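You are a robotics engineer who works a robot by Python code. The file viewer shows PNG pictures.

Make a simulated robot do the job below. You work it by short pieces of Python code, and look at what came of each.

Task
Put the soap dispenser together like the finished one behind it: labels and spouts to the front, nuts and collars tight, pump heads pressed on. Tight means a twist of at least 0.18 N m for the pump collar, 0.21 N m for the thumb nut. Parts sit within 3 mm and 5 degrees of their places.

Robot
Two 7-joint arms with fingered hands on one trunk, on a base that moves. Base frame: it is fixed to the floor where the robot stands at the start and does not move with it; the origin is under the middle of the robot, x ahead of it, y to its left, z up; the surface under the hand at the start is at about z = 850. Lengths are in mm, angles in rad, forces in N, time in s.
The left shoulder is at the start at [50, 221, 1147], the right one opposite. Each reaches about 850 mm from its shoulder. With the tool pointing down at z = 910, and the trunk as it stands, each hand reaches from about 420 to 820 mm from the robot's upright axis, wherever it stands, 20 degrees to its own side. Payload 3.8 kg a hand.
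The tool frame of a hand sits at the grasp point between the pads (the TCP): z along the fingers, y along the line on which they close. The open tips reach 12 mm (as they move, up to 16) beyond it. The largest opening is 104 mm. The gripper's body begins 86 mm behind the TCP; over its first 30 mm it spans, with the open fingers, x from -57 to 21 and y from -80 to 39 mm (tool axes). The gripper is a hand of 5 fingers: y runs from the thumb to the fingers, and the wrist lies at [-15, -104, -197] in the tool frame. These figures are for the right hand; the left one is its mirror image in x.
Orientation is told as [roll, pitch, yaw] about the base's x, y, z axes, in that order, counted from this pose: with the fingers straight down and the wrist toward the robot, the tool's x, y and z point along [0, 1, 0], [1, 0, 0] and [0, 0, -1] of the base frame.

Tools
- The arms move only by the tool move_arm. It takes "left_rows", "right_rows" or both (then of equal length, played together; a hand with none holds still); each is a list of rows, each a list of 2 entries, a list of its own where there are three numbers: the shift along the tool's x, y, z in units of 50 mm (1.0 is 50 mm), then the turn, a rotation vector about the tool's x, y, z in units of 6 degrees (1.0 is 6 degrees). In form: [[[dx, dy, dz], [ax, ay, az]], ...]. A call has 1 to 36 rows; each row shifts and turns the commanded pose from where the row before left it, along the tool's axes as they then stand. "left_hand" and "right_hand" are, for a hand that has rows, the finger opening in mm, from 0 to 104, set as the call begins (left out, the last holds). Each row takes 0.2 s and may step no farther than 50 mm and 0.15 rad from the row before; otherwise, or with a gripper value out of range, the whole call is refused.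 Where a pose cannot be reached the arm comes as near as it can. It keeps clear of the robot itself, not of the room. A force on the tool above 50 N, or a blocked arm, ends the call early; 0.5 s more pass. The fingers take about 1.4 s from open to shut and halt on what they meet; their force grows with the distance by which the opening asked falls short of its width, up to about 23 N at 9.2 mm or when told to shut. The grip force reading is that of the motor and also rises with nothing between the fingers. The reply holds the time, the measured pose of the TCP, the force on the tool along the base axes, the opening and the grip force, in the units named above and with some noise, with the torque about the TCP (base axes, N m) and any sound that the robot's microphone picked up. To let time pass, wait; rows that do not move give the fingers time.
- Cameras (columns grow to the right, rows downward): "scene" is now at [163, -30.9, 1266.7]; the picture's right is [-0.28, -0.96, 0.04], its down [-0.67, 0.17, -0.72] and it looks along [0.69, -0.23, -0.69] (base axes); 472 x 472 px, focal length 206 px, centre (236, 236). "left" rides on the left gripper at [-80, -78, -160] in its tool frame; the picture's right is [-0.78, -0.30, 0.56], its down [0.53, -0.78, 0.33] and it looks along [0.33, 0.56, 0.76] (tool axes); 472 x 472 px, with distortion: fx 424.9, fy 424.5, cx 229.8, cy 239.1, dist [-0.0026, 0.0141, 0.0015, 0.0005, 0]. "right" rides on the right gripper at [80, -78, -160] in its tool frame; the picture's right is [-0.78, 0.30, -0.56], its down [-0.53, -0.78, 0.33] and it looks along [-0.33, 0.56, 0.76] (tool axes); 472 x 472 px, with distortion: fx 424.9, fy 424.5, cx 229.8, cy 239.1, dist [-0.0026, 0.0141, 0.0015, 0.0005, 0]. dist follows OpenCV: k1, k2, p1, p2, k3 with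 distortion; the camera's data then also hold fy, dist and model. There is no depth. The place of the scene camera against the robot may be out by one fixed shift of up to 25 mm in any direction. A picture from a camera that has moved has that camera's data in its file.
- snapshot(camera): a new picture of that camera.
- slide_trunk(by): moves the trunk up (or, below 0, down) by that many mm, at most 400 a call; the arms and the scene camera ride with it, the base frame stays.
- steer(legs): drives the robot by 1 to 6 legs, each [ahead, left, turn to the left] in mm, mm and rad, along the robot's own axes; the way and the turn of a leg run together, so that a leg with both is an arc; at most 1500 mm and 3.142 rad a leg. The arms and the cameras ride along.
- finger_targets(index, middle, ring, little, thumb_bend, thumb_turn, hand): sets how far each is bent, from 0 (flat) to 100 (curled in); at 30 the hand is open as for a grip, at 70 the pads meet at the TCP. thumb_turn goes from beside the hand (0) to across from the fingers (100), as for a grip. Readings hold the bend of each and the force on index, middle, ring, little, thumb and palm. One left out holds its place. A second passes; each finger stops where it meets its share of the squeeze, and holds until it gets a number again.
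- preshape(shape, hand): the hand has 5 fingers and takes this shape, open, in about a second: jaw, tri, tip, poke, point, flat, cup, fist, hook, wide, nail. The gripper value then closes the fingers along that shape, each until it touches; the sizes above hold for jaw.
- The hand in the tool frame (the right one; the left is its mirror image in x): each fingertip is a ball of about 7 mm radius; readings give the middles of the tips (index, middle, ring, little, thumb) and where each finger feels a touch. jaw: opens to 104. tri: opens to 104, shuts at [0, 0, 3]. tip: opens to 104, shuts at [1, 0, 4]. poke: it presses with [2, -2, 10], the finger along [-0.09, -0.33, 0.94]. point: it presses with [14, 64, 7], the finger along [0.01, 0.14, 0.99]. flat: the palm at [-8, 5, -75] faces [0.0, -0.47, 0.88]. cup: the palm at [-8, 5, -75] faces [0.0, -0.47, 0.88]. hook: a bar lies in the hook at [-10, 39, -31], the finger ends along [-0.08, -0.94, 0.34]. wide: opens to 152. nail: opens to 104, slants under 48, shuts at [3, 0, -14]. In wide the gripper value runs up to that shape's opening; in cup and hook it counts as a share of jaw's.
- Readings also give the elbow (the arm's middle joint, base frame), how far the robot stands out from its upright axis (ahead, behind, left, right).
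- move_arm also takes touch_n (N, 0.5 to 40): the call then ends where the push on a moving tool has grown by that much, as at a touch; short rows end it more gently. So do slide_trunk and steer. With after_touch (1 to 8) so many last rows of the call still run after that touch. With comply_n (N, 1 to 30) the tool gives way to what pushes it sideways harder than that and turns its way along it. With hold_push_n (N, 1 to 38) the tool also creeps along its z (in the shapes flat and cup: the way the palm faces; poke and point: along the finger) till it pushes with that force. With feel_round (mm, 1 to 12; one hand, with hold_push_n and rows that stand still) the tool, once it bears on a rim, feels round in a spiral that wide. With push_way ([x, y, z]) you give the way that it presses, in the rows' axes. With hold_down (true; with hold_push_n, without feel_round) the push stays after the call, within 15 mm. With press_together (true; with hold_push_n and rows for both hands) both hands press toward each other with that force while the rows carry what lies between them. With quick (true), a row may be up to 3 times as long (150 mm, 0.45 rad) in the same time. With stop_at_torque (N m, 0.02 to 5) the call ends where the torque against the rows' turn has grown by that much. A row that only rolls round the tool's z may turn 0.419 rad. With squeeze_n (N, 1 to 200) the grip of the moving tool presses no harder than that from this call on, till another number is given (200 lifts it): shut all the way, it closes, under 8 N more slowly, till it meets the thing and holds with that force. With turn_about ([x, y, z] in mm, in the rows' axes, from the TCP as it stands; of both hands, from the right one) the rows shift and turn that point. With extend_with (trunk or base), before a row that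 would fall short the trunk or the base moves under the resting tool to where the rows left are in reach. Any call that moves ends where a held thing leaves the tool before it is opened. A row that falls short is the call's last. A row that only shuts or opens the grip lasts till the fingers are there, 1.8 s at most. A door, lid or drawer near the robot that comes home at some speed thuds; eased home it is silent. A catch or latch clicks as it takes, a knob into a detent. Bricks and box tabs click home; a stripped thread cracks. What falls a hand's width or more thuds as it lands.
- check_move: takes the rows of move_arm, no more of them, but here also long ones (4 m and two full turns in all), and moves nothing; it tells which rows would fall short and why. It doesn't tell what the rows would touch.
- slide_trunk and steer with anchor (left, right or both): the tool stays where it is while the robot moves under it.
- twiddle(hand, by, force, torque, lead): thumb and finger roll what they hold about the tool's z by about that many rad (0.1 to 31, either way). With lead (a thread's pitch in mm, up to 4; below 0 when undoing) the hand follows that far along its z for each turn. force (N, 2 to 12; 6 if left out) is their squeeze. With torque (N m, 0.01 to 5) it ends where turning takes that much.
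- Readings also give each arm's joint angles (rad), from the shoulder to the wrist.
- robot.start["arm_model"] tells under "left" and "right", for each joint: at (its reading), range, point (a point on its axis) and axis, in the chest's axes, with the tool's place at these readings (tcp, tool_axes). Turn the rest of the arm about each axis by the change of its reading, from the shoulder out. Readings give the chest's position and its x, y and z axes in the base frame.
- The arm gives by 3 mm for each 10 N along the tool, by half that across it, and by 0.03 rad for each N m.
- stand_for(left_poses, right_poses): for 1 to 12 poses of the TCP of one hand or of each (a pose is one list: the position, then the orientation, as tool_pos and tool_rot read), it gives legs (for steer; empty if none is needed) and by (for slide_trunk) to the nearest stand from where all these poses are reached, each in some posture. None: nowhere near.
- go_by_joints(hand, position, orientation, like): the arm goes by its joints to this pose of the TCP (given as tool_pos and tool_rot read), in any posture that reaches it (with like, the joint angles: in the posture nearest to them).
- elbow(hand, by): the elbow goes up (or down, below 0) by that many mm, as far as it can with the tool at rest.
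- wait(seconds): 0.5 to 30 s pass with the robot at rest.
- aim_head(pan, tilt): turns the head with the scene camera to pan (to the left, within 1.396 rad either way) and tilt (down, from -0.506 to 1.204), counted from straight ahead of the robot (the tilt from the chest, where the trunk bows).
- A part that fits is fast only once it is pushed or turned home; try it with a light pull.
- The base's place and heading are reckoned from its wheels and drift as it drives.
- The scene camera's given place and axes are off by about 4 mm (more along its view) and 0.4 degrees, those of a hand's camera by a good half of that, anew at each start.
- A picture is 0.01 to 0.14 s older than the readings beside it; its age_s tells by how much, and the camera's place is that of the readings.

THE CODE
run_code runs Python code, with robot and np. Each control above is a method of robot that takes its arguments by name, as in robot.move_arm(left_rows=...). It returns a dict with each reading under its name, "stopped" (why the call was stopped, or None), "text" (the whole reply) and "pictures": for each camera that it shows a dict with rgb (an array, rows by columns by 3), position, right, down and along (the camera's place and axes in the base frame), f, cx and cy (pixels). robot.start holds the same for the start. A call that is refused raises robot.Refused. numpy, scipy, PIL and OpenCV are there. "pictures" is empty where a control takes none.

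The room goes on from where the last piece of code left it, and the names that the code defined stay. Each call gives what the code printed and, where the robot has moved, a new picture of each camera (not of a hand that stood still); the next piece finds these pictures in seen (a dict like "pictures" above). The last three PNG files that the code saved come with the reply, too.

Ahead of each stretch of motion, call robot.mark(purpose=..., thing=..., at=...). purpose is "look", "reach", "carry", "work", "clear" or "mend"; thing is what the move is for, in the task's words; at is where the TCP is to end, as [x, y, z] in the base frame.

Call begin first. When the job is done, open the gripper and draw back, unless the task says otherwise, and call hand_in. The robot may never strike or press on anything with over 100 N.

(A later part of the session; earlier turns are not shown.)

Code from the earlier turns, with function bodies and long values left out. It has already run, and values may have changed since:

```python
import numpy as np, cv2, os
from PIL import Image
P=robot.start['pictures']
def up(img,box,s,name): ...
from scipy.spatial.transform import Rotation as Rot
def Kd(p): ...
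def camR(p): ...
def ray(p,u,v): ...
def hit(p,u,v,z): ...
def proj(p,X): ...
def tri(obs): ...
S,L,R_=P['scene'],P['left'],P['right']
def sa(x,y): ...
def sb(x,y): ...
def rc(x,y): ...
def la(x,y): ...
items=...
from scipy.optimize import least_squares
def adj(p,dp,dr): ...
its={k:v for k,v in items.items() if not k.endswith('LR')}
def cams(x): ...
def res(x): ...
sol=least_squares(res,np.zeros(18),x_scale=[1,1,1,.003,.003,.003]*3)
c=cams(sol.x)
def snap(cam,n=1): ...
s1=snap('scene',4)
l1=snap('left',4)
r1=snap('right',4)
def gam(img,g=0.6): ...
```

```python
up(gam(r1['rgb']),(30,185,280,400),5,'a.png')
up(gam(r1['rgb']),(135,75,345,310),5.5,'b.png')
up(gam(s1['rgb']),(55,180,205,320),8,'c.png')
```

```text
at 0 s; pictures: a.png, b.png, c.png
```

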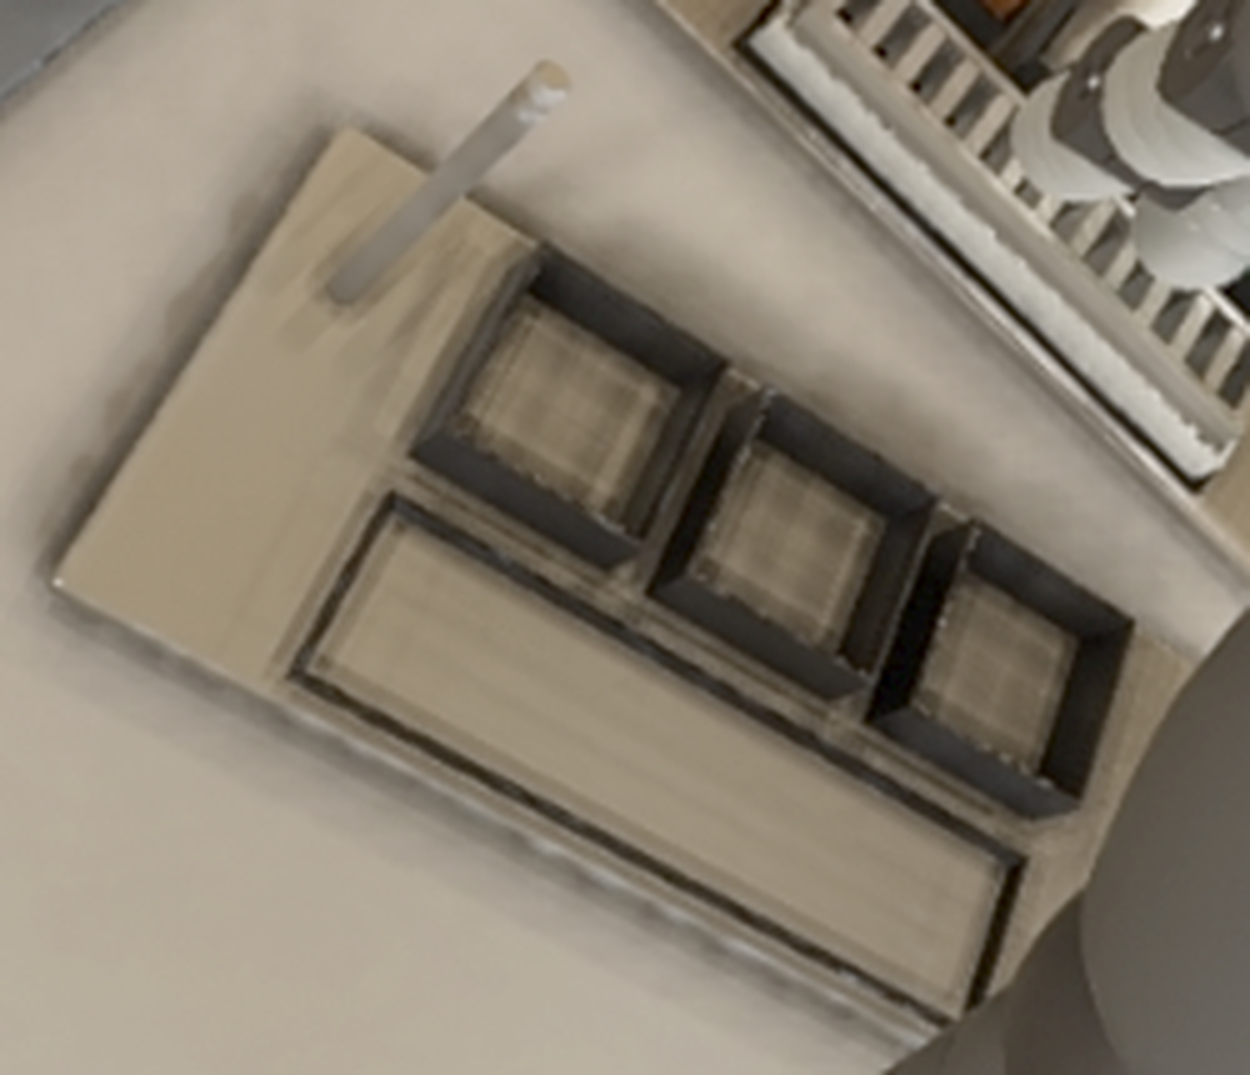

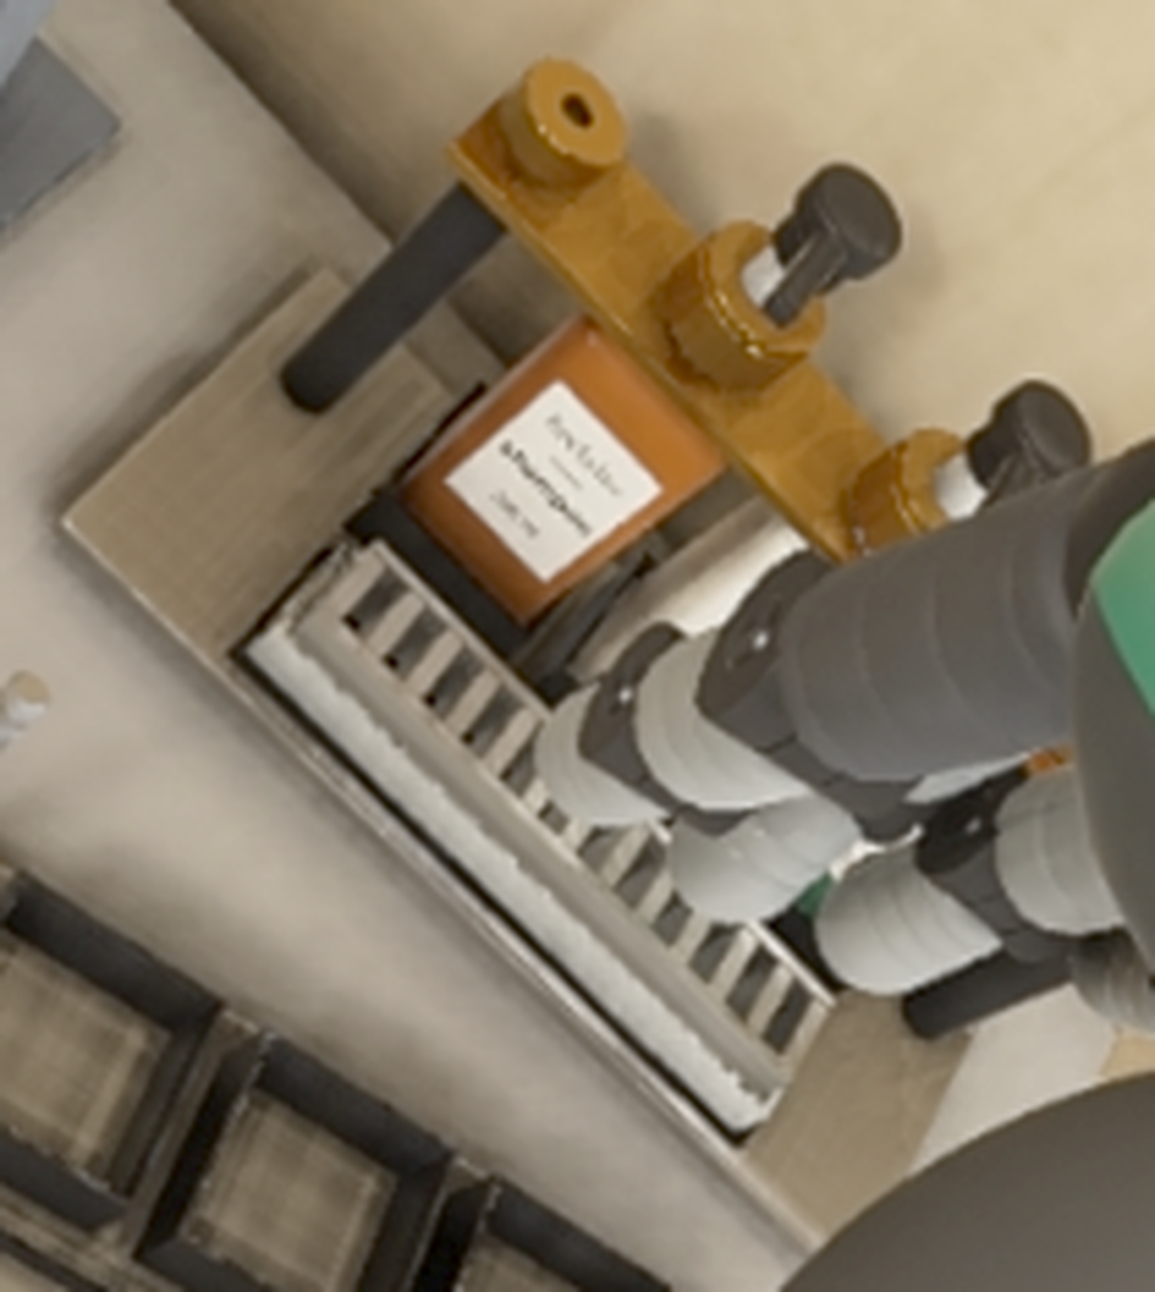

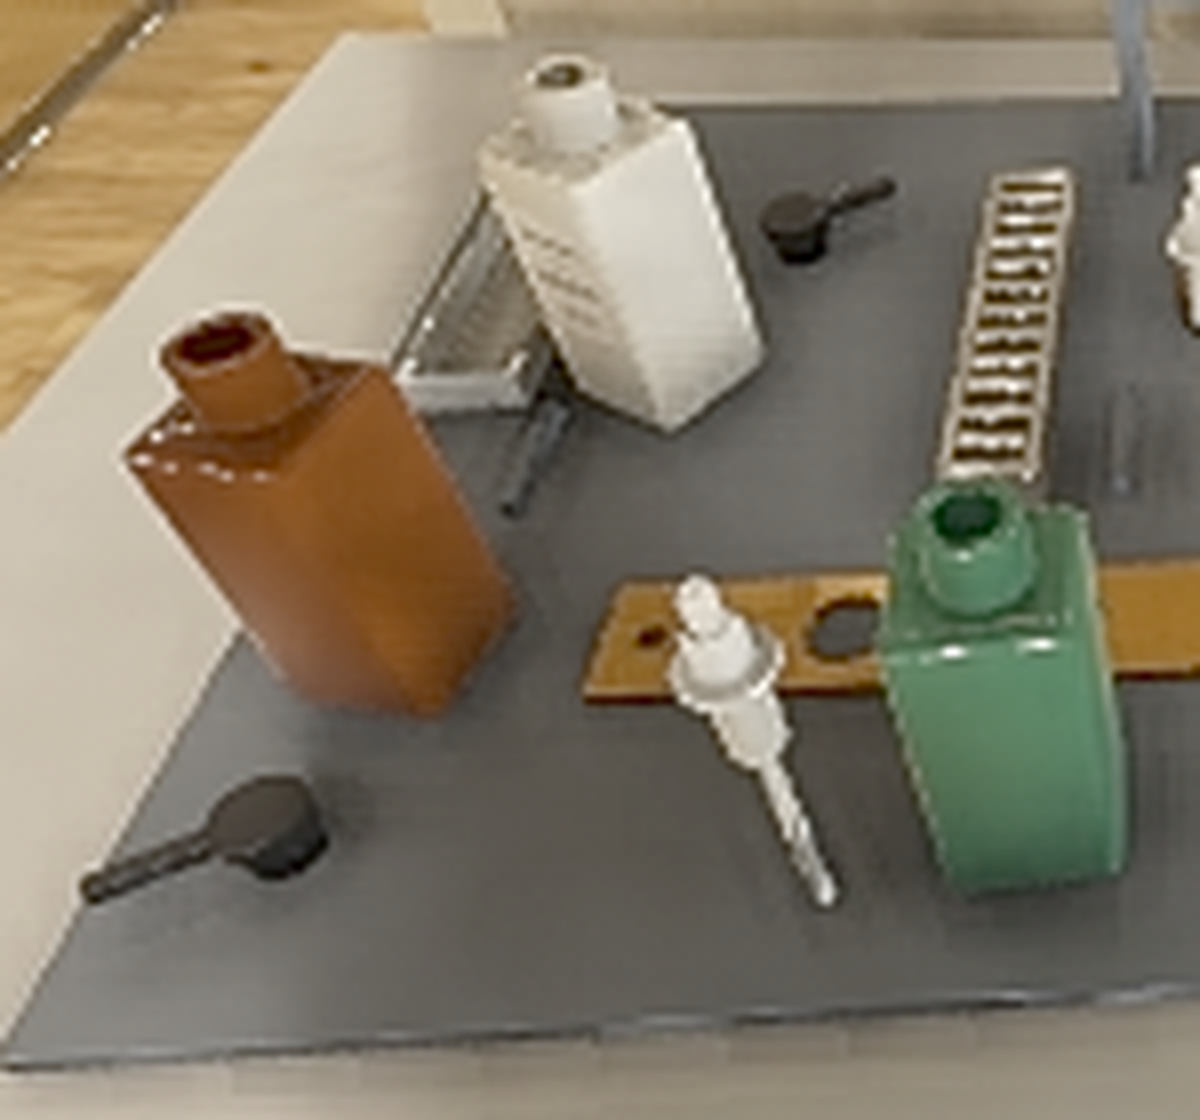

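```python
def mk(p,x0,y0,s): return lambda x,y:(p,x0+x/s-0.5,y0+y/s-0.5)
s11=mk(S,170,155,11); r7=mk(R_,0,0,7); l7=mk(L,300,190,7); r5=mk(R_,30,185,5); r55=mk(R_,135,75,5.5); s8=mk(S,55,180,8); l6=mk(L,270,0,6); l6b=mk(L,150,160,6)
its={
'pump1 top':[s11(390,507),l7(613,213)],
'pump1 tip':[s11(420,930),l7(860,532)],
'sleeve1 top':[s11(649,356),l6(958,655),r7(296,155)],
'sleeve2 top':[s11(882,353),r7(620,470)],
'rack hole3':[s11(802,178),l6(1052,40),r7(951,186)],
'rack hole2':[s11(596,178),l6(678,262)],
'rack hole1':[s11(383,180),l6(352,456)],
'rack BL':[s11(265,157),l6(160,487)],
'rack FL':[s11(258,210),l6(215,638)],
'rack BR':[s11(912,148),r7(1160,305)],
'rack FR':[s11(928,205),r7(1040,392)],
'mat BR':[s11(938,400),r7(1098,682)],
'green top':[s8(968,515),la(1027,1125)],
'plate hole L':[s8(652,637),la(767,1004)],
'plate FL':[s8(585,697),la(748,1065)],
'plate BL':[s8(624,583),la(727,960)],
'collarA':[s11(951,803),r7(209,1097)],
'rod1 top':[sb(372,478),r5(550,78)],
'base FL':[sb(358,900),r5(57,582)],
'base BL':[sb(208,684),r5(350,127)],
'frame FL':[sb(478,858),r5(297,672)],
'frame BR':[sb(796,706),r5(1020,860)],
'frame BL':[sb(412,775),r5(396,498)],
'pock3 BR':[sb(706,577),r5(1133,622)],
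'ref nut':[sb(215,208),r55(577,110)],
'ref FL':[sb(168,545),r55(65,524)],
'ref head1':[sb(360,135),r55(853,213)],
'ref head2':[sb(503,137),r55(1042,432)],
'head2':[s11(467,410),l6(585,610),r7(412,62)],
'head2 tip':[s11(595,405),l6(775,487),r7(598,228)],
'head1':[s8(792,215),l6b(615,330)],
'head1 tip':[s8(890,185),l6b(733,180)],
'pump3 tip':[s11(697,488),l6(1000,553)],
'pump2 top':[s8(695,590),la(850,1248)],
'grate c1':[s8(997,176),l6b(897,103)],
'grate c2':[s8(1072,171),l6b(1033,35)],
'bar1 near':[s11(277,940),l7(610,645)],
'bar2 near':[s8(510,510),l6b(490,1050)],
'white bot corner':[s8(672,432),l6b(632,828)],
'white bot corner2':[s8(765,355),l6b(703,622)],
'white top corner':[s8(575,187),l6b(345,695)],
'white top corner2':[s8(685,118),l6b(425,458)],
'tray FR':[s8(520,375),l6b(385,810)],
'tray FL':[s8(395,380),l6b(245,875)],
}
def res(x):
    c=cams(x); r=[]
    for k,v in its.items():
        ob=[(c[id(p)],u,w) for p,u,w in v]
        X,_=tri(ob)
        for p,u,w in ob: r+=list((proj(p,X)[0]-[u,w])/0.4)
    r+=list(x[0:3]/15)+list(x[3:6]/0.005)+list(x[6:9]/1.5)+list(x[9:12]/0.003)+list(x[12:15]/1.5)+list(x[15:18]/0.003)
    return np.array(r)
sol=least_squares(res,sol.x,x_scale=[1,1,1,.003,.003,.003]*3,loss='soft_l1')
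np.set_printoptions(precision=4);print(sol.x,sol.cost);np.set_printoptions(precision=1)
c=cams(sol.x); S0,L0,R0=c[id(S)],c[id(L)],c[id(R_)]
S0['rgb'],L0['rgb'],R0['rgb']=s1['rgb'],l1['rgb'],r1['rgb']
PT={}
for k,v in its.items():
    X,e=tri([(c[id(p)],u,w) for p,u,w in v]); PT[k]=X; print(k,X,e)
```

```text
[ 5.5748 14.4895 -1.7218  0.0057 -0.003   0.0037  1.2359 -0.6762  0.1901 -0.0007  0.001   0.0004 -1.356   0.545  -0.1727 -0.0008  0.0002 -0.0003] 26.30694532834986
pump1 top [583.2 -68.4 984.4] [0.6, 0.6]
pump1 tip [582.5 -68.2 856.6] [0.7, 0.7]
sleeve1 top [ 666.8 -149.   962.7] [0.3, 0.4, 0.3]
sleeve2 top [ 656.  -208.1  962.3] [0.1, 0.1]
rack hole3 [ 756.1 -217.7  961.4] [0.3, 0.0, 0.3]
rack hole2 [ 766.2 -158.4  962.4] [0.5, 0.5]
rack hole1 [776.8 -99.2 962.9] [0.1, 0.1]
rack BL [805.5 -69.3 959.3] [0.1, 0.1]
rack FL [757.3 -62.3 967.3] [0.5, 0.5]
rack BR [ 767.1 -255.5  961.5] [0.2, 0.2]
rack FR [ 730.5 -247.9  961.6] [0.6, 0.6]
mat BR [ 793.  -284.5  855.6] [0.7, 0.7]
green top [457.1   8.9 982.4] [0.0, 0.0]
plate hole L [551.  117.3 861.4] [0.2, 0.2]
plate FL [532.9 135.7 860. ] [0.1, 0.1]
plate BL [575.  126.5 863.1] [0.1, 0.1]
collarA [ 577.5 -207.6  874.8] [0.3, 0.3]
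rod1 top [ 538.  -319.5  983.4] [0.1, 0.1]
base FL [ 449.  -300.6  858.4] [0.4, 0.4]
base BL [ 579.2 -302.3  854.4] [0.2, 0.2]
frame FL [ 453.7 -352.6  863.1] [0.4, 0.4]
frame BR [ 497.3 -538.   862.5] [1.1, 1.1]
frame BL [ 500.  -353.4  861.9] [0.3, 0.3]
pock3 BR [ 564.6 -538.1  881. ] [0.3, 0.3]
ref nut [ 751.9 -361.4  987. ] [0.9, 0.9]
ref FL [ 668.3 -324.4  860.2] [1.8, 1.8]
ref head1 [ 740.  -419.3 1021.5] [0.3, 0.3]
ref head2 [ 723.1 -482.2 1022.4] [0.3, 0.3]
head2 [ 788.3 -122.1  877.6] [0.3, 0.4, 0.1]
head2 tip [ 786.8 -163.   875.2] [0.4, 0.7, 0.4]
head1 [746.8  71.9 876.9] [0.2, 0.2]
head1 tip [766.   34.7 872.1] [0.5, 0.5]
pump3 tip [ 752.  -187.4  862.1] [0.1, 0.1]
pump2 top [447.2  68.3 983.4] [0.4, 0.4]
grate c1 [750.7  -6.9 880.3] [0.3, 0.3]
grate c2 [743.6 -37.1 882.5] [0.5, 0.5]
bar1 near [584.  -31.1 860.8] [0.8, 0.8]
bar2 near [622.6 166.7 859.2] [0.4, 0.4]
white bot corner [649.1 117.3 859.8] [0.8, 0.8]
white bot corner2 [680.9  85.  862.2] [0.2, 0.2]
white top corner [648.9 116.4 963.1] [0.2, 0.2]
white top corner2 [682.8  85.9 962.5] [0.1, 0.1]
tray FR [677.9 165.4 872.2] [0.7, 0.7]
tray FL [682.8 204.7 873.6] [0.1, 0.1]
at 0 s; pictures: none, as the robot has not moved
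```

```python
def ortho(p,z,xr,yr,s,name=None,g=0.6,grid=10,img=None,marks=()):
    # x up, y left
    W=int((yr[1]-yr[0])*s);H=int((xr[1]-xr[0])*s)
    ys=yr[1]-(np.arange(W)+.5)/s; xs=xr[1]-(np.arange(H)+.5)/s
    Y,X=np.meshgrid(ys,xs); Xw=np.stack([X,Y,np.full_like(X,z)],-1).reshape(-1,3)
    Xc=(Xw-p['position'])@camR(p); K,d=Kd(p)
    x=Xc[:,0]/Xc[:,2];y=Xc[:,1]/Xc[:,2];r2=x*x+y*y;k=1+d[0]*r2+d[1]*r2*r2
    xd=x*k+2*d[2]*x*y+d[3]*(r2+2*x*x);yd=y*k+d[2]*(r2+2*y*y)+2*d[3]*x*y
    u=(K[0,0]*xd+K[0,2]).reshape(H,W).astype(np.float32);v=(K[1,1]*yd+K[1,2]).reshape(H,W).astype(np.float32)
    o=cv2.remap(gam(p['rgb'] if img is None else img,g),u,v,cv2.INTER_CUBIC)
    o2=o.copy()
    if grid:
        for gx in range(int(np.ceil(xr[0]/grid))*grid,int(xr[1])+1,grid):
            r=int(round((xr[1]-gx)*s-.5)); cv2.line(o2,(0,r),(W,r),(0,255,255),1)
        for gy in range(int(np.ceil(yr[0]/grid))*grid,int(yr[1])+1,grid):
            cc=int(round((yr[1]-gy)*s-.5)); cv2.line(o2,(cc,0),(cc,H),(0,255,255),1)
        o=cv2.addWeighted(o,.8,o2,.2,0)
        st=grid*(2 if grid*s<45 else 1)
        for gx in range(int(np.ceil(xr[0]/st))*st,int(xr[1])+1,st):
            cv2.putText(o,str(gx),(2,int((xr[1]-gx)*s)+4),0,.45,(255,255,0),1)
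        for gy in range(int(np.ceil(yr[0]/st))*st,int(yr[1])+1,st):
            cv2.putText(o,str(gy),(int((yr[1]-gy)*s)-14,12),0,.45,(255,255,0),1)
    for m in marks:
        m=np.atleast_2d(m); pts=np.stack([(yr[1]-m[:,1])*s-.5,(xr[1]-m[:,0])*s-.5],1)
        if len(pts)==1: cv2.drawMarker(o,tuple(int(round(a)) for a in pts[0]),(255,0,0),cv2.MARKER_CROSS,12,1)
        else: cv2.polylines(o,[np.round(pts*16).astype(np.int32)],False,(255,0,0),1,cv2.LINE_AA,4)
    if name: Image.fromarray(o).save(name)
    return o
ortho(R0,858,(420,620),(-600,-280),4,'a.png')
ortho(S0,858,(420,620),(-600,-280),4,'b.png')
ortho(S0,860,(380,900),(-320,280),2.2,'c.png',grid=20)
```

```text
at 0 s; pictures: a.png, b.png, c.png
```

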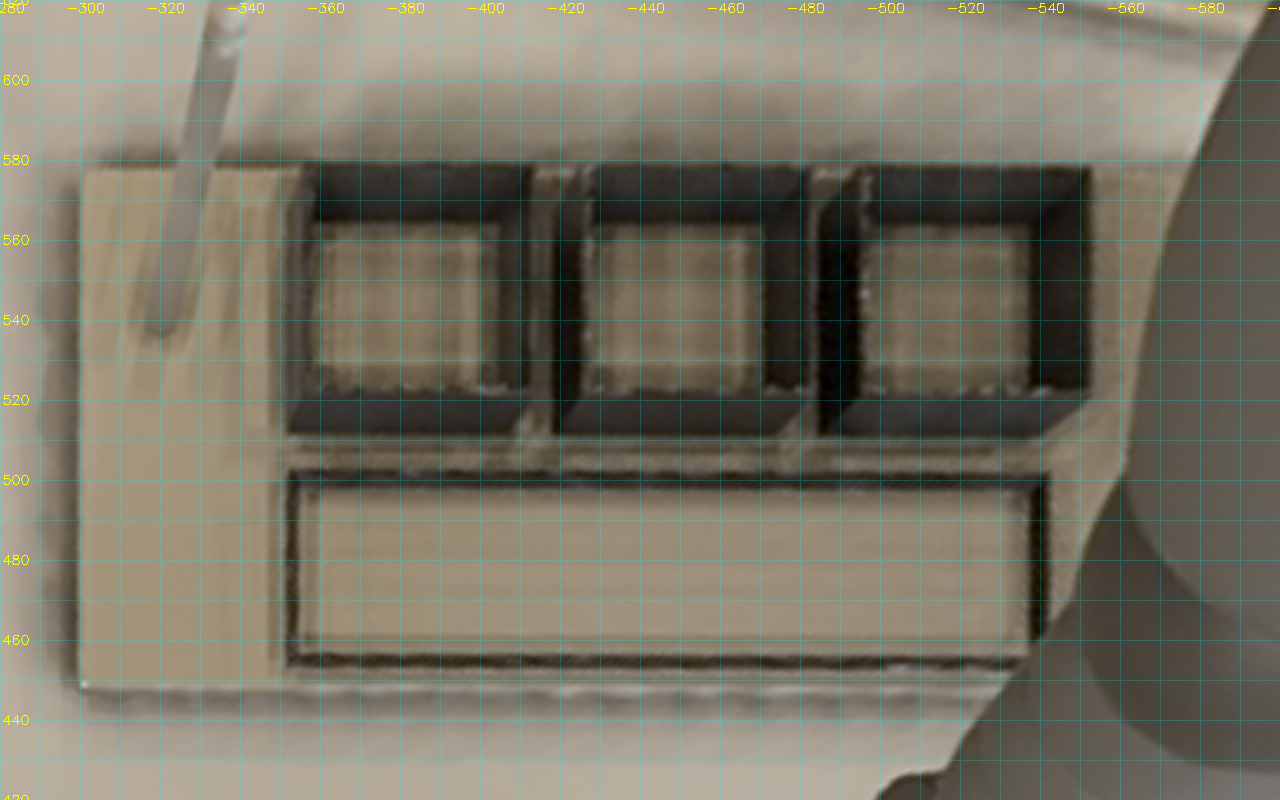

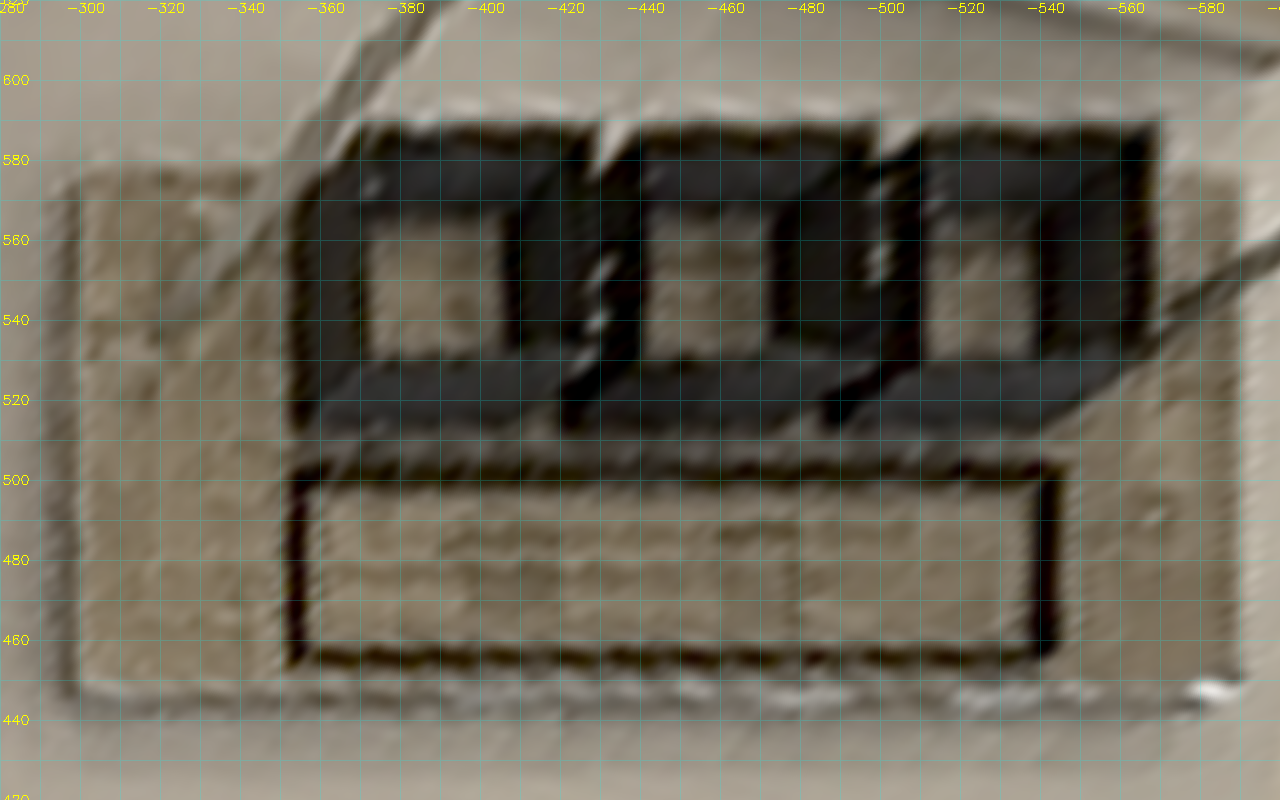

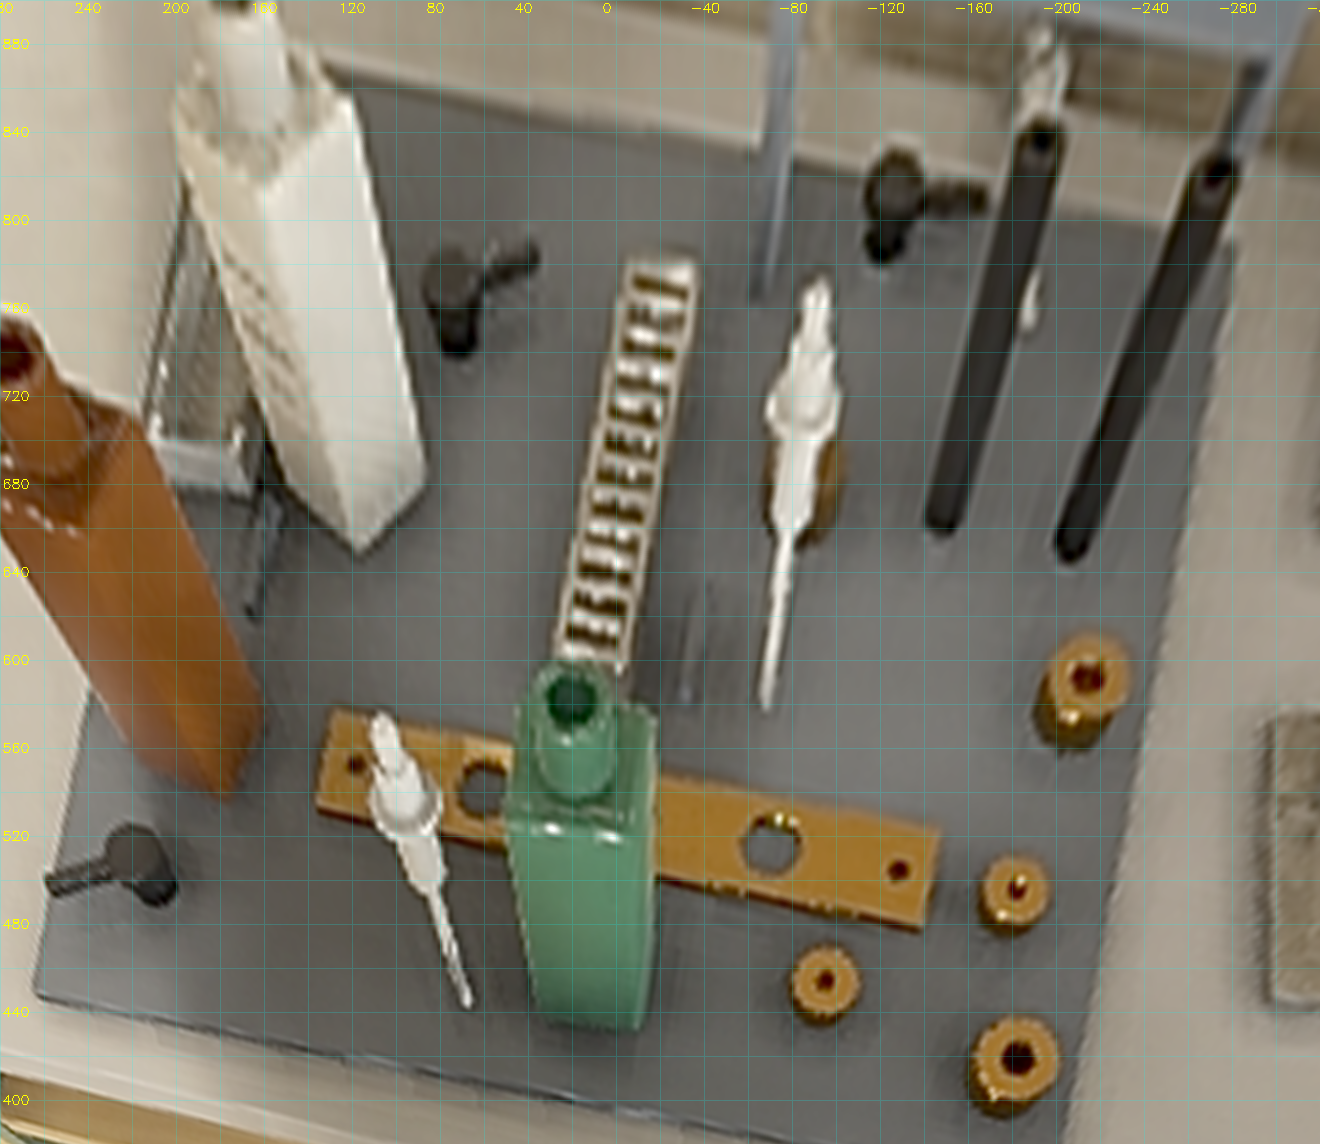

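```python
RREF=np.array([[0,1,0],[1,0,0],[0,0,-1.]]).T
def Rm(rpy): return Rot.from_euler('xyz',rpy).as_matrix()@RREF
def Rd(r=0,p=0,y=0): return Rm(np.radians([r,p,y]))
def rpy(R): return Rot.from_matrix(R@RREF.T).as_euler('xyz')
ST=dict(robot.start)
def pose(h,st=None):
    st=st or ST
    return np.array(st[h+'_tool_pos'],float),Rm(st[h+'_tool_rot'])
def row(p0,R0,p1,R1):
    return [list(map(float,R0.T@(np.array(p1)-p0)/50)),list(map(float,np.degrees(Rot.from_matrix(R0.T@R1).as_rotvec())/6))]
def chk(h,wps):
    p,R=pose(h); rows=[]
    for p1,R1 in wps:
        rows.append(row(p,R,np.array(p1,float),R1)); p,R=np.array(p1,float),R1
    return robot.check_move(**{h+'_rows':rows})
r=chk('left',[((767,169,1000),Rd(0,0,-100)),((767,169,868),Rd(0,0,-100))]); print(r)
r=chk('left',[((538,-379,1060),Rd(0,0,0))]); print(r['text'])
r=chk('right',[((538,-570,1000),Rd(0,0,0))]); print(r['text'])
r=chk('right',[((682,118,1000),Rd(0,0,46))]); print(r['text'])
print(robot.stand_for(left_poses=[[767,169,868,0,0,-1.75]]))
print(robot.stand_for(right_poses=[[830,-190,866,0,0,1.57]]))
print(robot.stand_for(right_poses=[[788,-122,866,0,0,0]]))
print(robot.stand_for(left_poses=[[767,169,868,0,0,-1.75],[476,-445,870,0,0,0]]))
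```

```text
{'stopped': None, 'text': 'left hand would fall short: row 1, 2 (row 1: the arm is stretched; short by 103.0 mm and 0.524 rad; no clear posture reaches the last pose from here; it does with the base 200.0 mm ahead and 0.0 to the left; with extend_with the robot looks for a place from which the rows are in reach)\nleft fingertips at the last pose, as now bent (base frame): [[749.0, 114.0, 864.0], [766.0, 110.0, 863.0], [783.0, 106.0, 867.0], [798.0, 106.0, 886.0], [775.0, 228.0, 865.0]]', 'left hand would fall short': 'row 1, 2 (row 1: the arm is stretched; short by 103.0 mm and 0.524 rad; no clear posture reaches the last pose from here; it does with the base 200.0 mm ahead and 0.0 to the left; with extend_with the robot looks for a place from which the rows are in reach)', 'left fingertips at the last pose, as now bent (base frame)': [[749.0, 114.0, 864.0], [766.0, 110.0, 863.0], [783.0, 106.0, 867.0], [798.0, 106.0, 886.0], [775.0, 228.0, 865.0]], 'pictures': {}}
left hand would fall short: row 1 (row 1: joint 2 at its end (1 is at the shoulder); short by 145.0 mm and 0.0 rad; no clear posture reaches the last pose from here; it does with the base 0.0 mm ahead and -200.0 to the left; with extend_with the robot looks for a place from which the rows are in reach)
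left fingertips at the last pose, as now bent (base frame): [[595.0, -384.0, 1056.0], [596.0, -367.0, 1055.0], [597.0, -350.0, 1059.0], [594.0, -335.0, 1078.0], [478.0, -379.0, 1058.0]]
every row is in reach
right fingertips at the last pose, as now bent (base frame): [[596.0, -563.0, 997.0], [597.0, -580.0, 996.0], [597.0, -597.0, 1000.0], [595.0, -612.0, 1019.0], [479.0, -569.0, 998.0]]
right hand would fall short: row 1 (row 1: the arm would meet the other arm; short by 131.0 mm and 0.192 rad; the last pose is in reach with the trunk moved by -50.0 mm; with extend_with the robot looks for a place from which the rows are in reach)
right fingertips at the last pose, as now bent (base frame): [[718.0, 164.0, 998.0], [731.0, 153.0, 997.0], [743.0, 142.0, 1001.0], [753.0, 130.0, 1020.0], [641.0, 76.0, 999.0]]
{'stopped': None, 'text': 'legs: [[150.0, 75.0, 0.0], [0.0, 0.0, -0.262]]\nby: -200.0', 'legs': [[150.0, 75.0, 0.0], [0.0, 0.0, -0.262]], 'by': -200.0, 'pictures': {}}
{'stopped': None, 'text': 'legs: [[75.0, -150.0, 0.0], [0.0, 0.0, 1.571]]\nby: 0.0', 'legs': [[75.0, -150.0, 0.0], [0.0, 0.0, 1.571]], 'by': 0.0, 'pictures': {}}
{'stopped': None, 'text': 'legs: [[75.0, 75.0, 0.0]]\nby: -200.0', 'legs': [[75.0, 75.0, 0.0]], 'by': -200.0, 'pictures': {}}
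{'stopped': None, 'text': 'legs: [[75.0, -75.0, 0.0], [0.0, 0.0, -0.524]]\nby: -200.0', 'legs': [[75.0, -75.0, 0.0], [0.0, 0.0, -0.524]], 'by': -200.0, 'pictures': {}}
at 0 s; pictures: scene
```

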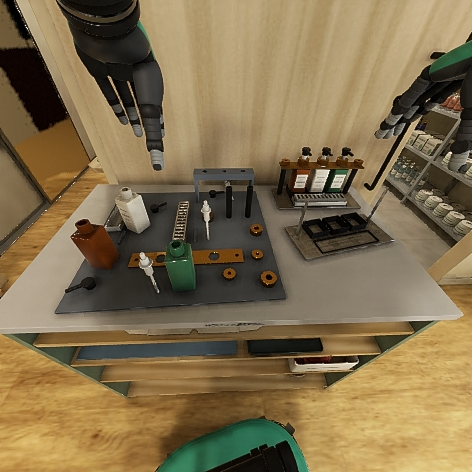

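```python
AM=robot.start['arm_model']
def _rot(ax,a):
    K=np.array([[0,-ax[2],ax[1]],[ax[2],0,-ax[0]],[-ax[1],ax[0],0]]); return np.eye(3)+np.sin(a)*K+(1-np.cos(a))*K@K
MOD={}
for h in AM:
    m=AM[h]; ax=np.array(m['axis'],float); ax/=np.linalg.norm(ax,axis=1)[:,None]
    MOD[h]=dict(at=np.array(m['at']),rng=np.array(m['range']),pt=np.array(m['point'],float),ax=ax,tcp=np.array(m['tcp'],float),R=np.array(m['tool_axes'],float).T)
def chest(st=None):
    st=st or ST
    return np.array(st['chest position'],float),np.array(st['chest axes'],float).T
def fk(h,q,ch):
    m=MOD[h];R=np.eye(3);t=np.zeros(3);pts=[];axs=[]
    for i in range(7):
        pts.append(R@m['pt'][i]+t);axs.append(R@m['ax'][i])
        Ri=_rot(m['ax'][i],q[i]-m['at'][i]);ti=m['pt'][i]-Ri@m['pt'][i]
        t=R@ti+t;R=R@Ri
    c,C=ch
    return C@(R@m['tcp']+t)+c,C@R@m['R'],np.array(pts)@C.T+c,np.array(axs)@C.T
def ik(h,p,R,q0,ch,it=60,mg=0.02):
    m=MOD[h];q=np.array(q0,float);lo,hi=m['rng'][:,0]+mg,m['rng'][:,1]-mg;q=np.clip(q,lo,hi)
    for k in range(it):
        t,Rt,pts,axs=fk(h,q,ch)
        e=np.r_[(np.array(p)-t)/300,Rot.from_matrix(R@Rt.T).as_rotvec()]
        if np.linalg.norm(e)<5e-4: break
        J=np.r_[np.cross(axs,t-pts).T/300,axs.T]
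        free=np.ones(7,bool)
        for _ in range(3):
            Jf=J*free; dq=Jf.T@np.linalg.solve(Jf@Jf.T+2e-3*np.eye(6),e)
            bad=((q<=lo+1e-6)&(dq<0))|((q>=hi-1e-6)&(dq>0))
            if not bad.any(): break
            free&=~bad
        n=np.abs(dq).max()
        if n>.3:dq*=.3/n
        q=np.clip(q+dq,lo,hi)
    t,Rt,pts,axs=fk(h,q,ch)
    return q,np.linalg.norm(np.array(p)-t),np.linalg.norm(Rot.from_matrix(R@Rt.T).as_rotvec()),pts
for h in ('left','right'):
    t,Rt,pts,axs=fk(h,ST[h+'_joint angles'],chest()); print(t,ST[h+'_tool_pos'],rpy(Rt)); print(pts)
ortho(S0,850,(150,1000),(-800,500),1,'a.png',grid=50)
ortho(S0,0,(-100,700),(-800,600),0.9,'b.png',grid=50)
up(gam(s1['rgb']),(0,300,472,472),2.8,'c.png')
```

```text
[ 497.4    4.7 1151.8] [498.4, 3.6, 1152.4] [0. 0. 0.]
[[  50.4  152.8 1146.5]
 [  50.4  221.8 1146.5]
 [ 134.7  245.7 1143.3]
 [ 338.4  278.7 1153.4]
 [ 375.7  198.5 1217.3]
 [ 393.1   19.5 1349.1]
 [ 426.2   19.5 1305.1]]
[ 390.4 -349.9 1165. ] [390.8, -351.5, 1165.6] [-0. -0.  0.]
[[  50.4 -151.4 1146.5]
 [  50.4 -220.4 1146.6]
 [  29.1 -301.4 1172.2]
 [   4.2 -491.7 1248.3]
 [  99.3 -467.3 1295.6]
 [ 285.9 -364.9 1362.2]
 [ 319.  -364.9 1318.3]]
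at 0 s; pictures: a.png, b.png, c.png
```

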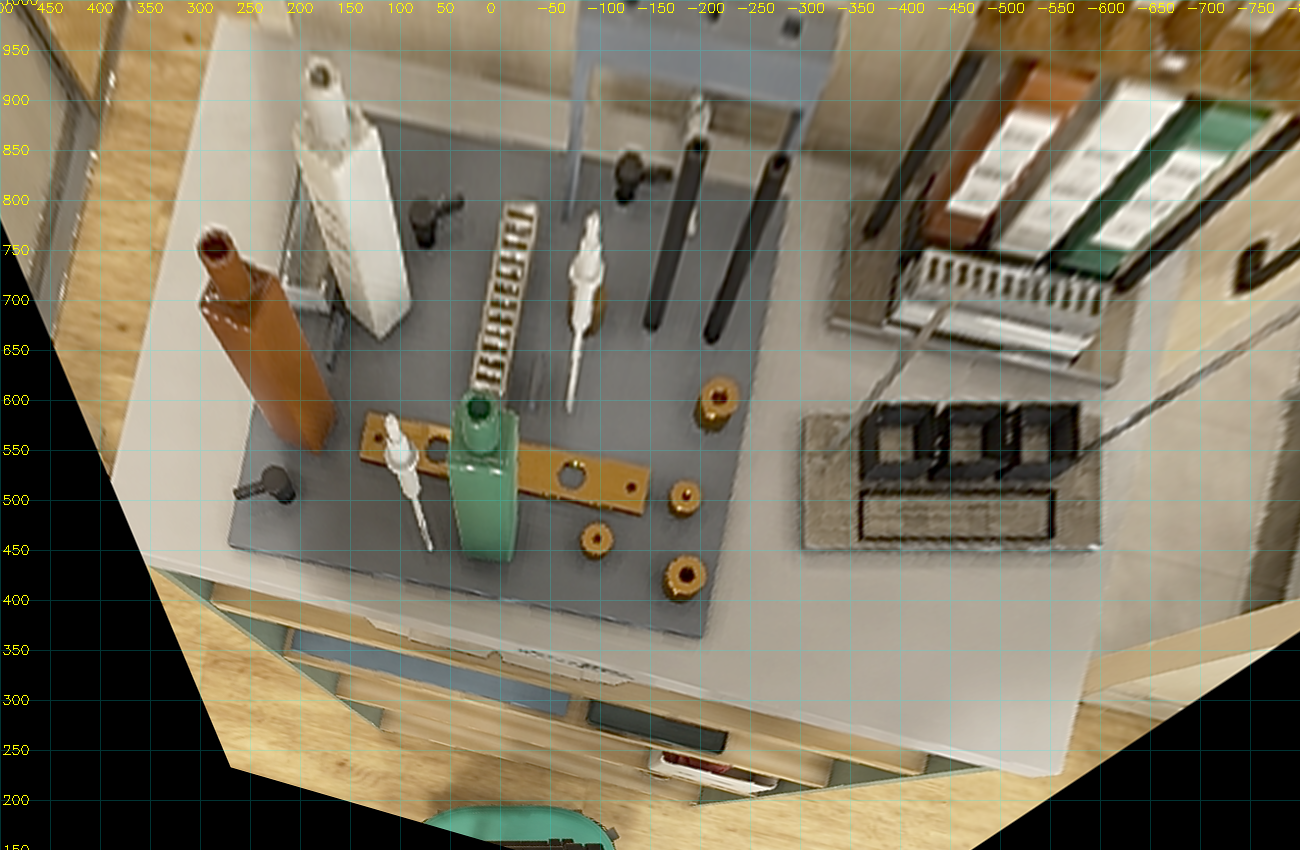

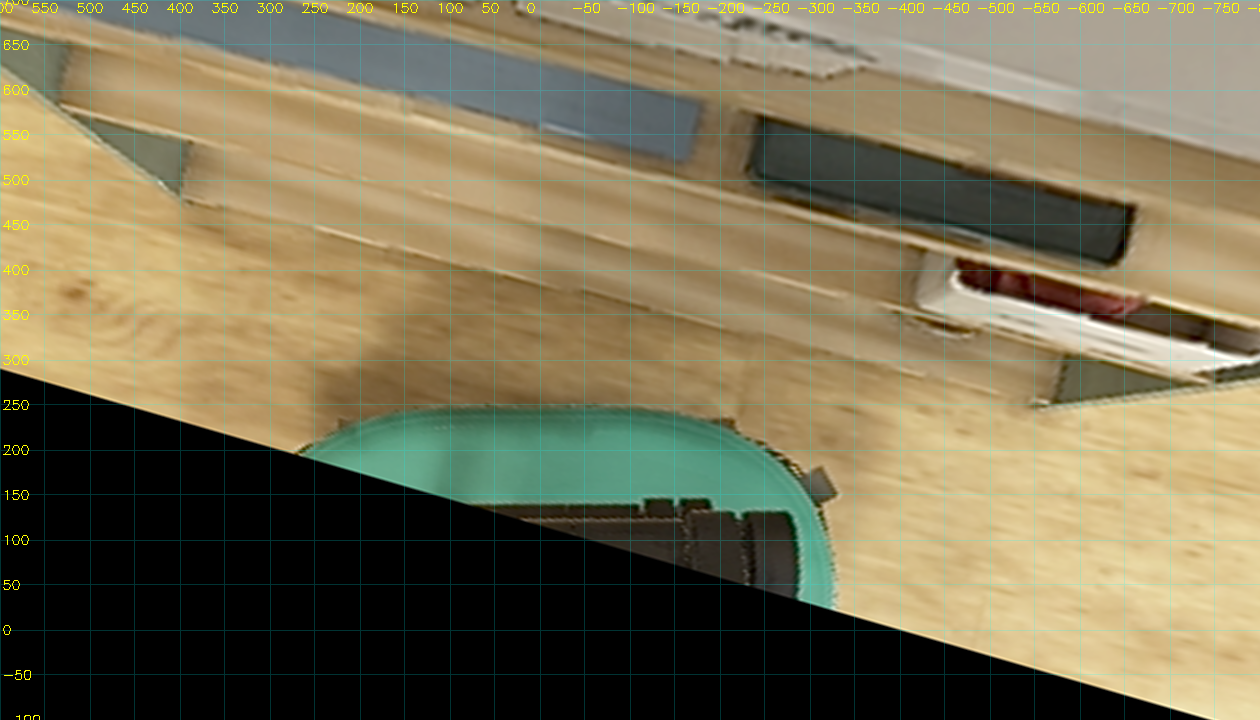

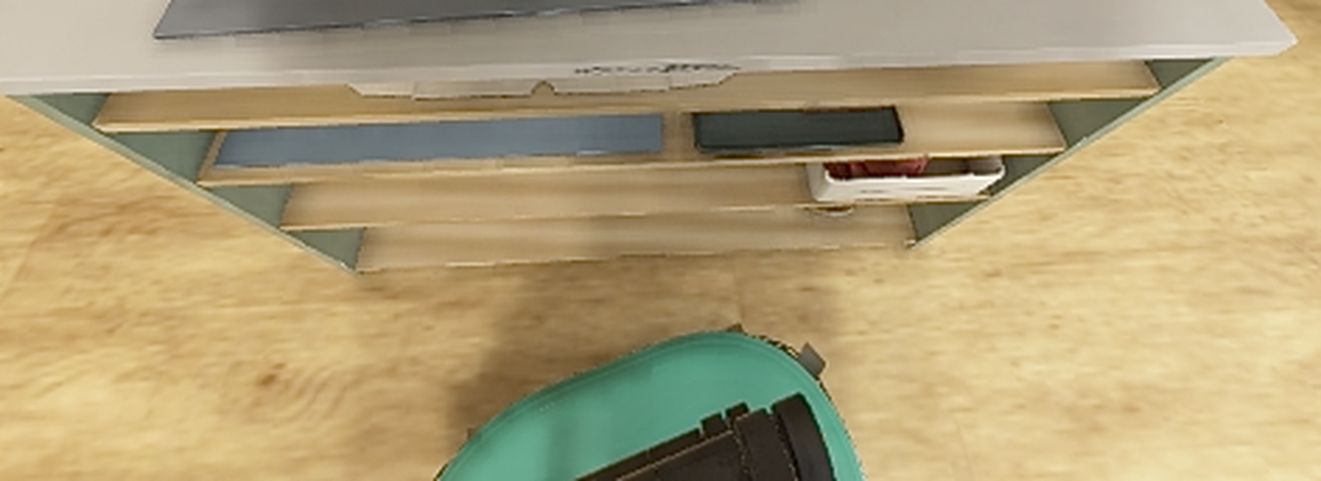

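```python
import re,time
for z in (870,1000,1150):
    for x in range(720,900,20):
        t0=time.time()
        r=chk('right',[((x,-206,z),Rd(0,0,0))])
        print(z,x,r['text'].split('\n')[0][:230].replace('right hand would fall short: row 1 (row 1:',''))
```

```text
870 720 every row is in reach
870 740 every row is in reach
870 760 every row is in reach
870 780  the arm is stretched; short by 8.0 mm and 0.0 rad; the last pose is in reach with the trunk moved by -150.0 mm; with extend_with the robot looks for a place from which the rows are in rea
870 800  the arm is stretched; short by 32.0 mm and 0.0 rad; the last pose is in reach with the trunk moved by -100.0 mm; with extend_with the robot looks for a place from which the rows are in re
870 820  the arm is stretched; short by 56.0 mm and 0.0 rad; the last pose is in reach with the trunk moved by -150.0 mm; with extend_with the robot looks for a place from which the rows are in re
870 840  the arm is stretched; short by 79.0 mm and 0.0 rad; the last pose is in reach with the trunk moved by -200.0 mm; with extend_with the robot looks for a place from which the rows are in re
870 860  the arm is stretched; short by 101.0 mm and 0.0 rad; no clear posture reaches the last pose from here; it does with the base 100.0 mm ahead and 0.0 to the left and the trunk moved by -150
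870 880  the arm is stretched; short by 124.0 mm and 0.0 rad; no clear posture reaches the last pose from here; it does with the base 100.0 mm ahead and 0.0 to the left and the trunk moved by -150
1000 720 every row is in reach
1000 740 every row is in reach
1000 760 every row is in reach
1000 780  the arm is stretched; short by 4.0 mm and 0.0 rad; the last pose is in reach with the trunk moved by -50.0 mm; with extend_with the robot looks for a place from which the rows are in reac
1000 800  the arm is stretched; short by 28.0 mm and 0.0 rad; the last pose is in reach with the trunk moved by -150.0 mm; with extend_with the robot looks for a place from which the rows are in re
1000 820  the arm is stretched; short by 51.0 mm and 0.0 rad; no clear posture reaches the last pose from here; it does with the base 100.0 mm ahead and 0.0 to the left; with extend_with the robot 
1000 840  the arm is stretched; short by 73.0 mm and 0.0 rad; no clear posture reaches the last pose from here; it does with the base 100.0 mm ahead and 0.0 to the left and the trunk moved by -150.
1000 860  the arm is stretched; short by 96.0 mm and 0.0 rad; no clear posture reaches the last pose from here; it does with the base 200.0 mm ahead and 0.0 to the left; with extend_with the robot 
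1000 880  the arm is stretched; short by 119.0 mm and 0.0 rad; no clear posture reaches the last pose from here; it does with the base 200.0 mm ahead and 0.0 to the left; with extend_with the robot
1150 720 every row is in reach
1150 740 every row is in reach
1150 760  the arm is stretched; short by 16.0 mm and 0.0 rad; no clear posture reaches the last pose from here; it does with the base 100.0 mm ahead and 0.0 to the left; it does with the tool turne
1150 780  the arm is stretched; short by 37.0 mm and 0.0 rad; no clear posture reaches the last pose from here; it does with the base 100.0 mm ahead and 0.0 to the left; it does with the tool turne
1150 800  the arm is stretched; short by 59.0 mm and 0.0 rad; no clear posture reaches the last pose from here; it does with the base 200.0 mm ahead and 0.0 to the left; it does with the tool turne
1150 820  the arm is stretched; short by 80.0 mm and 0.0 rad; no clear posture reaches the last pose from here; it does with the base 200.0 mm ahead and 0.0 to the left; with extend_with the robot 
1150 840  the arm is stretched; short by 101.0 mm and 0.0 rad; no clear posture reaches the last pose from here; it does with the base 200.0 mm ahead and 0.0 to the left; with extend_with the robot
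1150 860  the arm is stretched; short by 122.0 mm and 0.0 rad; no clear posture reaches the last pose from here; it does with the base 200.0 mm ahead and 0.0 to the left; with extend_with the robot
1150 880  the arm is stretched; short by 143.0 mm and 0.0 rad; no clear posture reaches the last pose from here; it does with the base 200.0 mm ahead and 0.0 to the left; with extend_with the robot
at 0 s; pictures: scene
```

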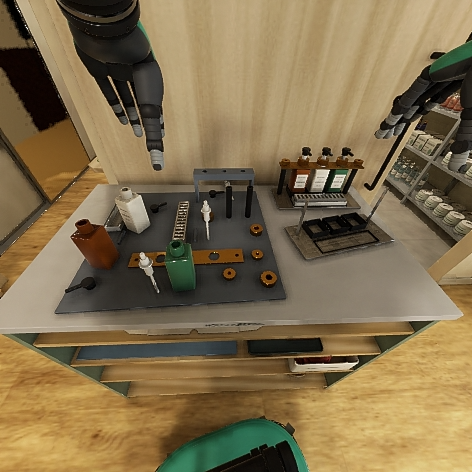

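```python
ortho(S0,962,(400,740),(-40,260),3.6,'a.png')
ortho(L0,962,(400,740),(-110,190),3.6,'b.png')
ortho(L0,861,(480,860),(-200,220),3,'c.png')
for k,(o,z) in {'amber neck':(s8(217,345),982.5),'white neck':(s8(560,75),982.5),'head3':(s8(260,808),877),'head3tip':(s8(90,885),873),'nutA':(s11(960,1085),870),'nutB':(sa(947,615),870),'collarB':(sa(1143,634),875),'collarC':(la(1048,510),875)}.items():
    print(k,hit(c[id(o[0])],o[1],o[2],z))
```

```text
amber neck [564.8 188.2 982.5]
white neck [683.  117.4 982.5]
head3 [499.8 209.4 877. ]
head3tip [488.3 248.5 873. ]
nutA [ 488.  -177.8  870. ]
nutB [447.5 -93.4 870. ]
collarB [ 411.  -176.4  875. ]
collarC [670.9 -84.1 875. ]
at 0 s; pictures: a.png, b.png, c.png
```

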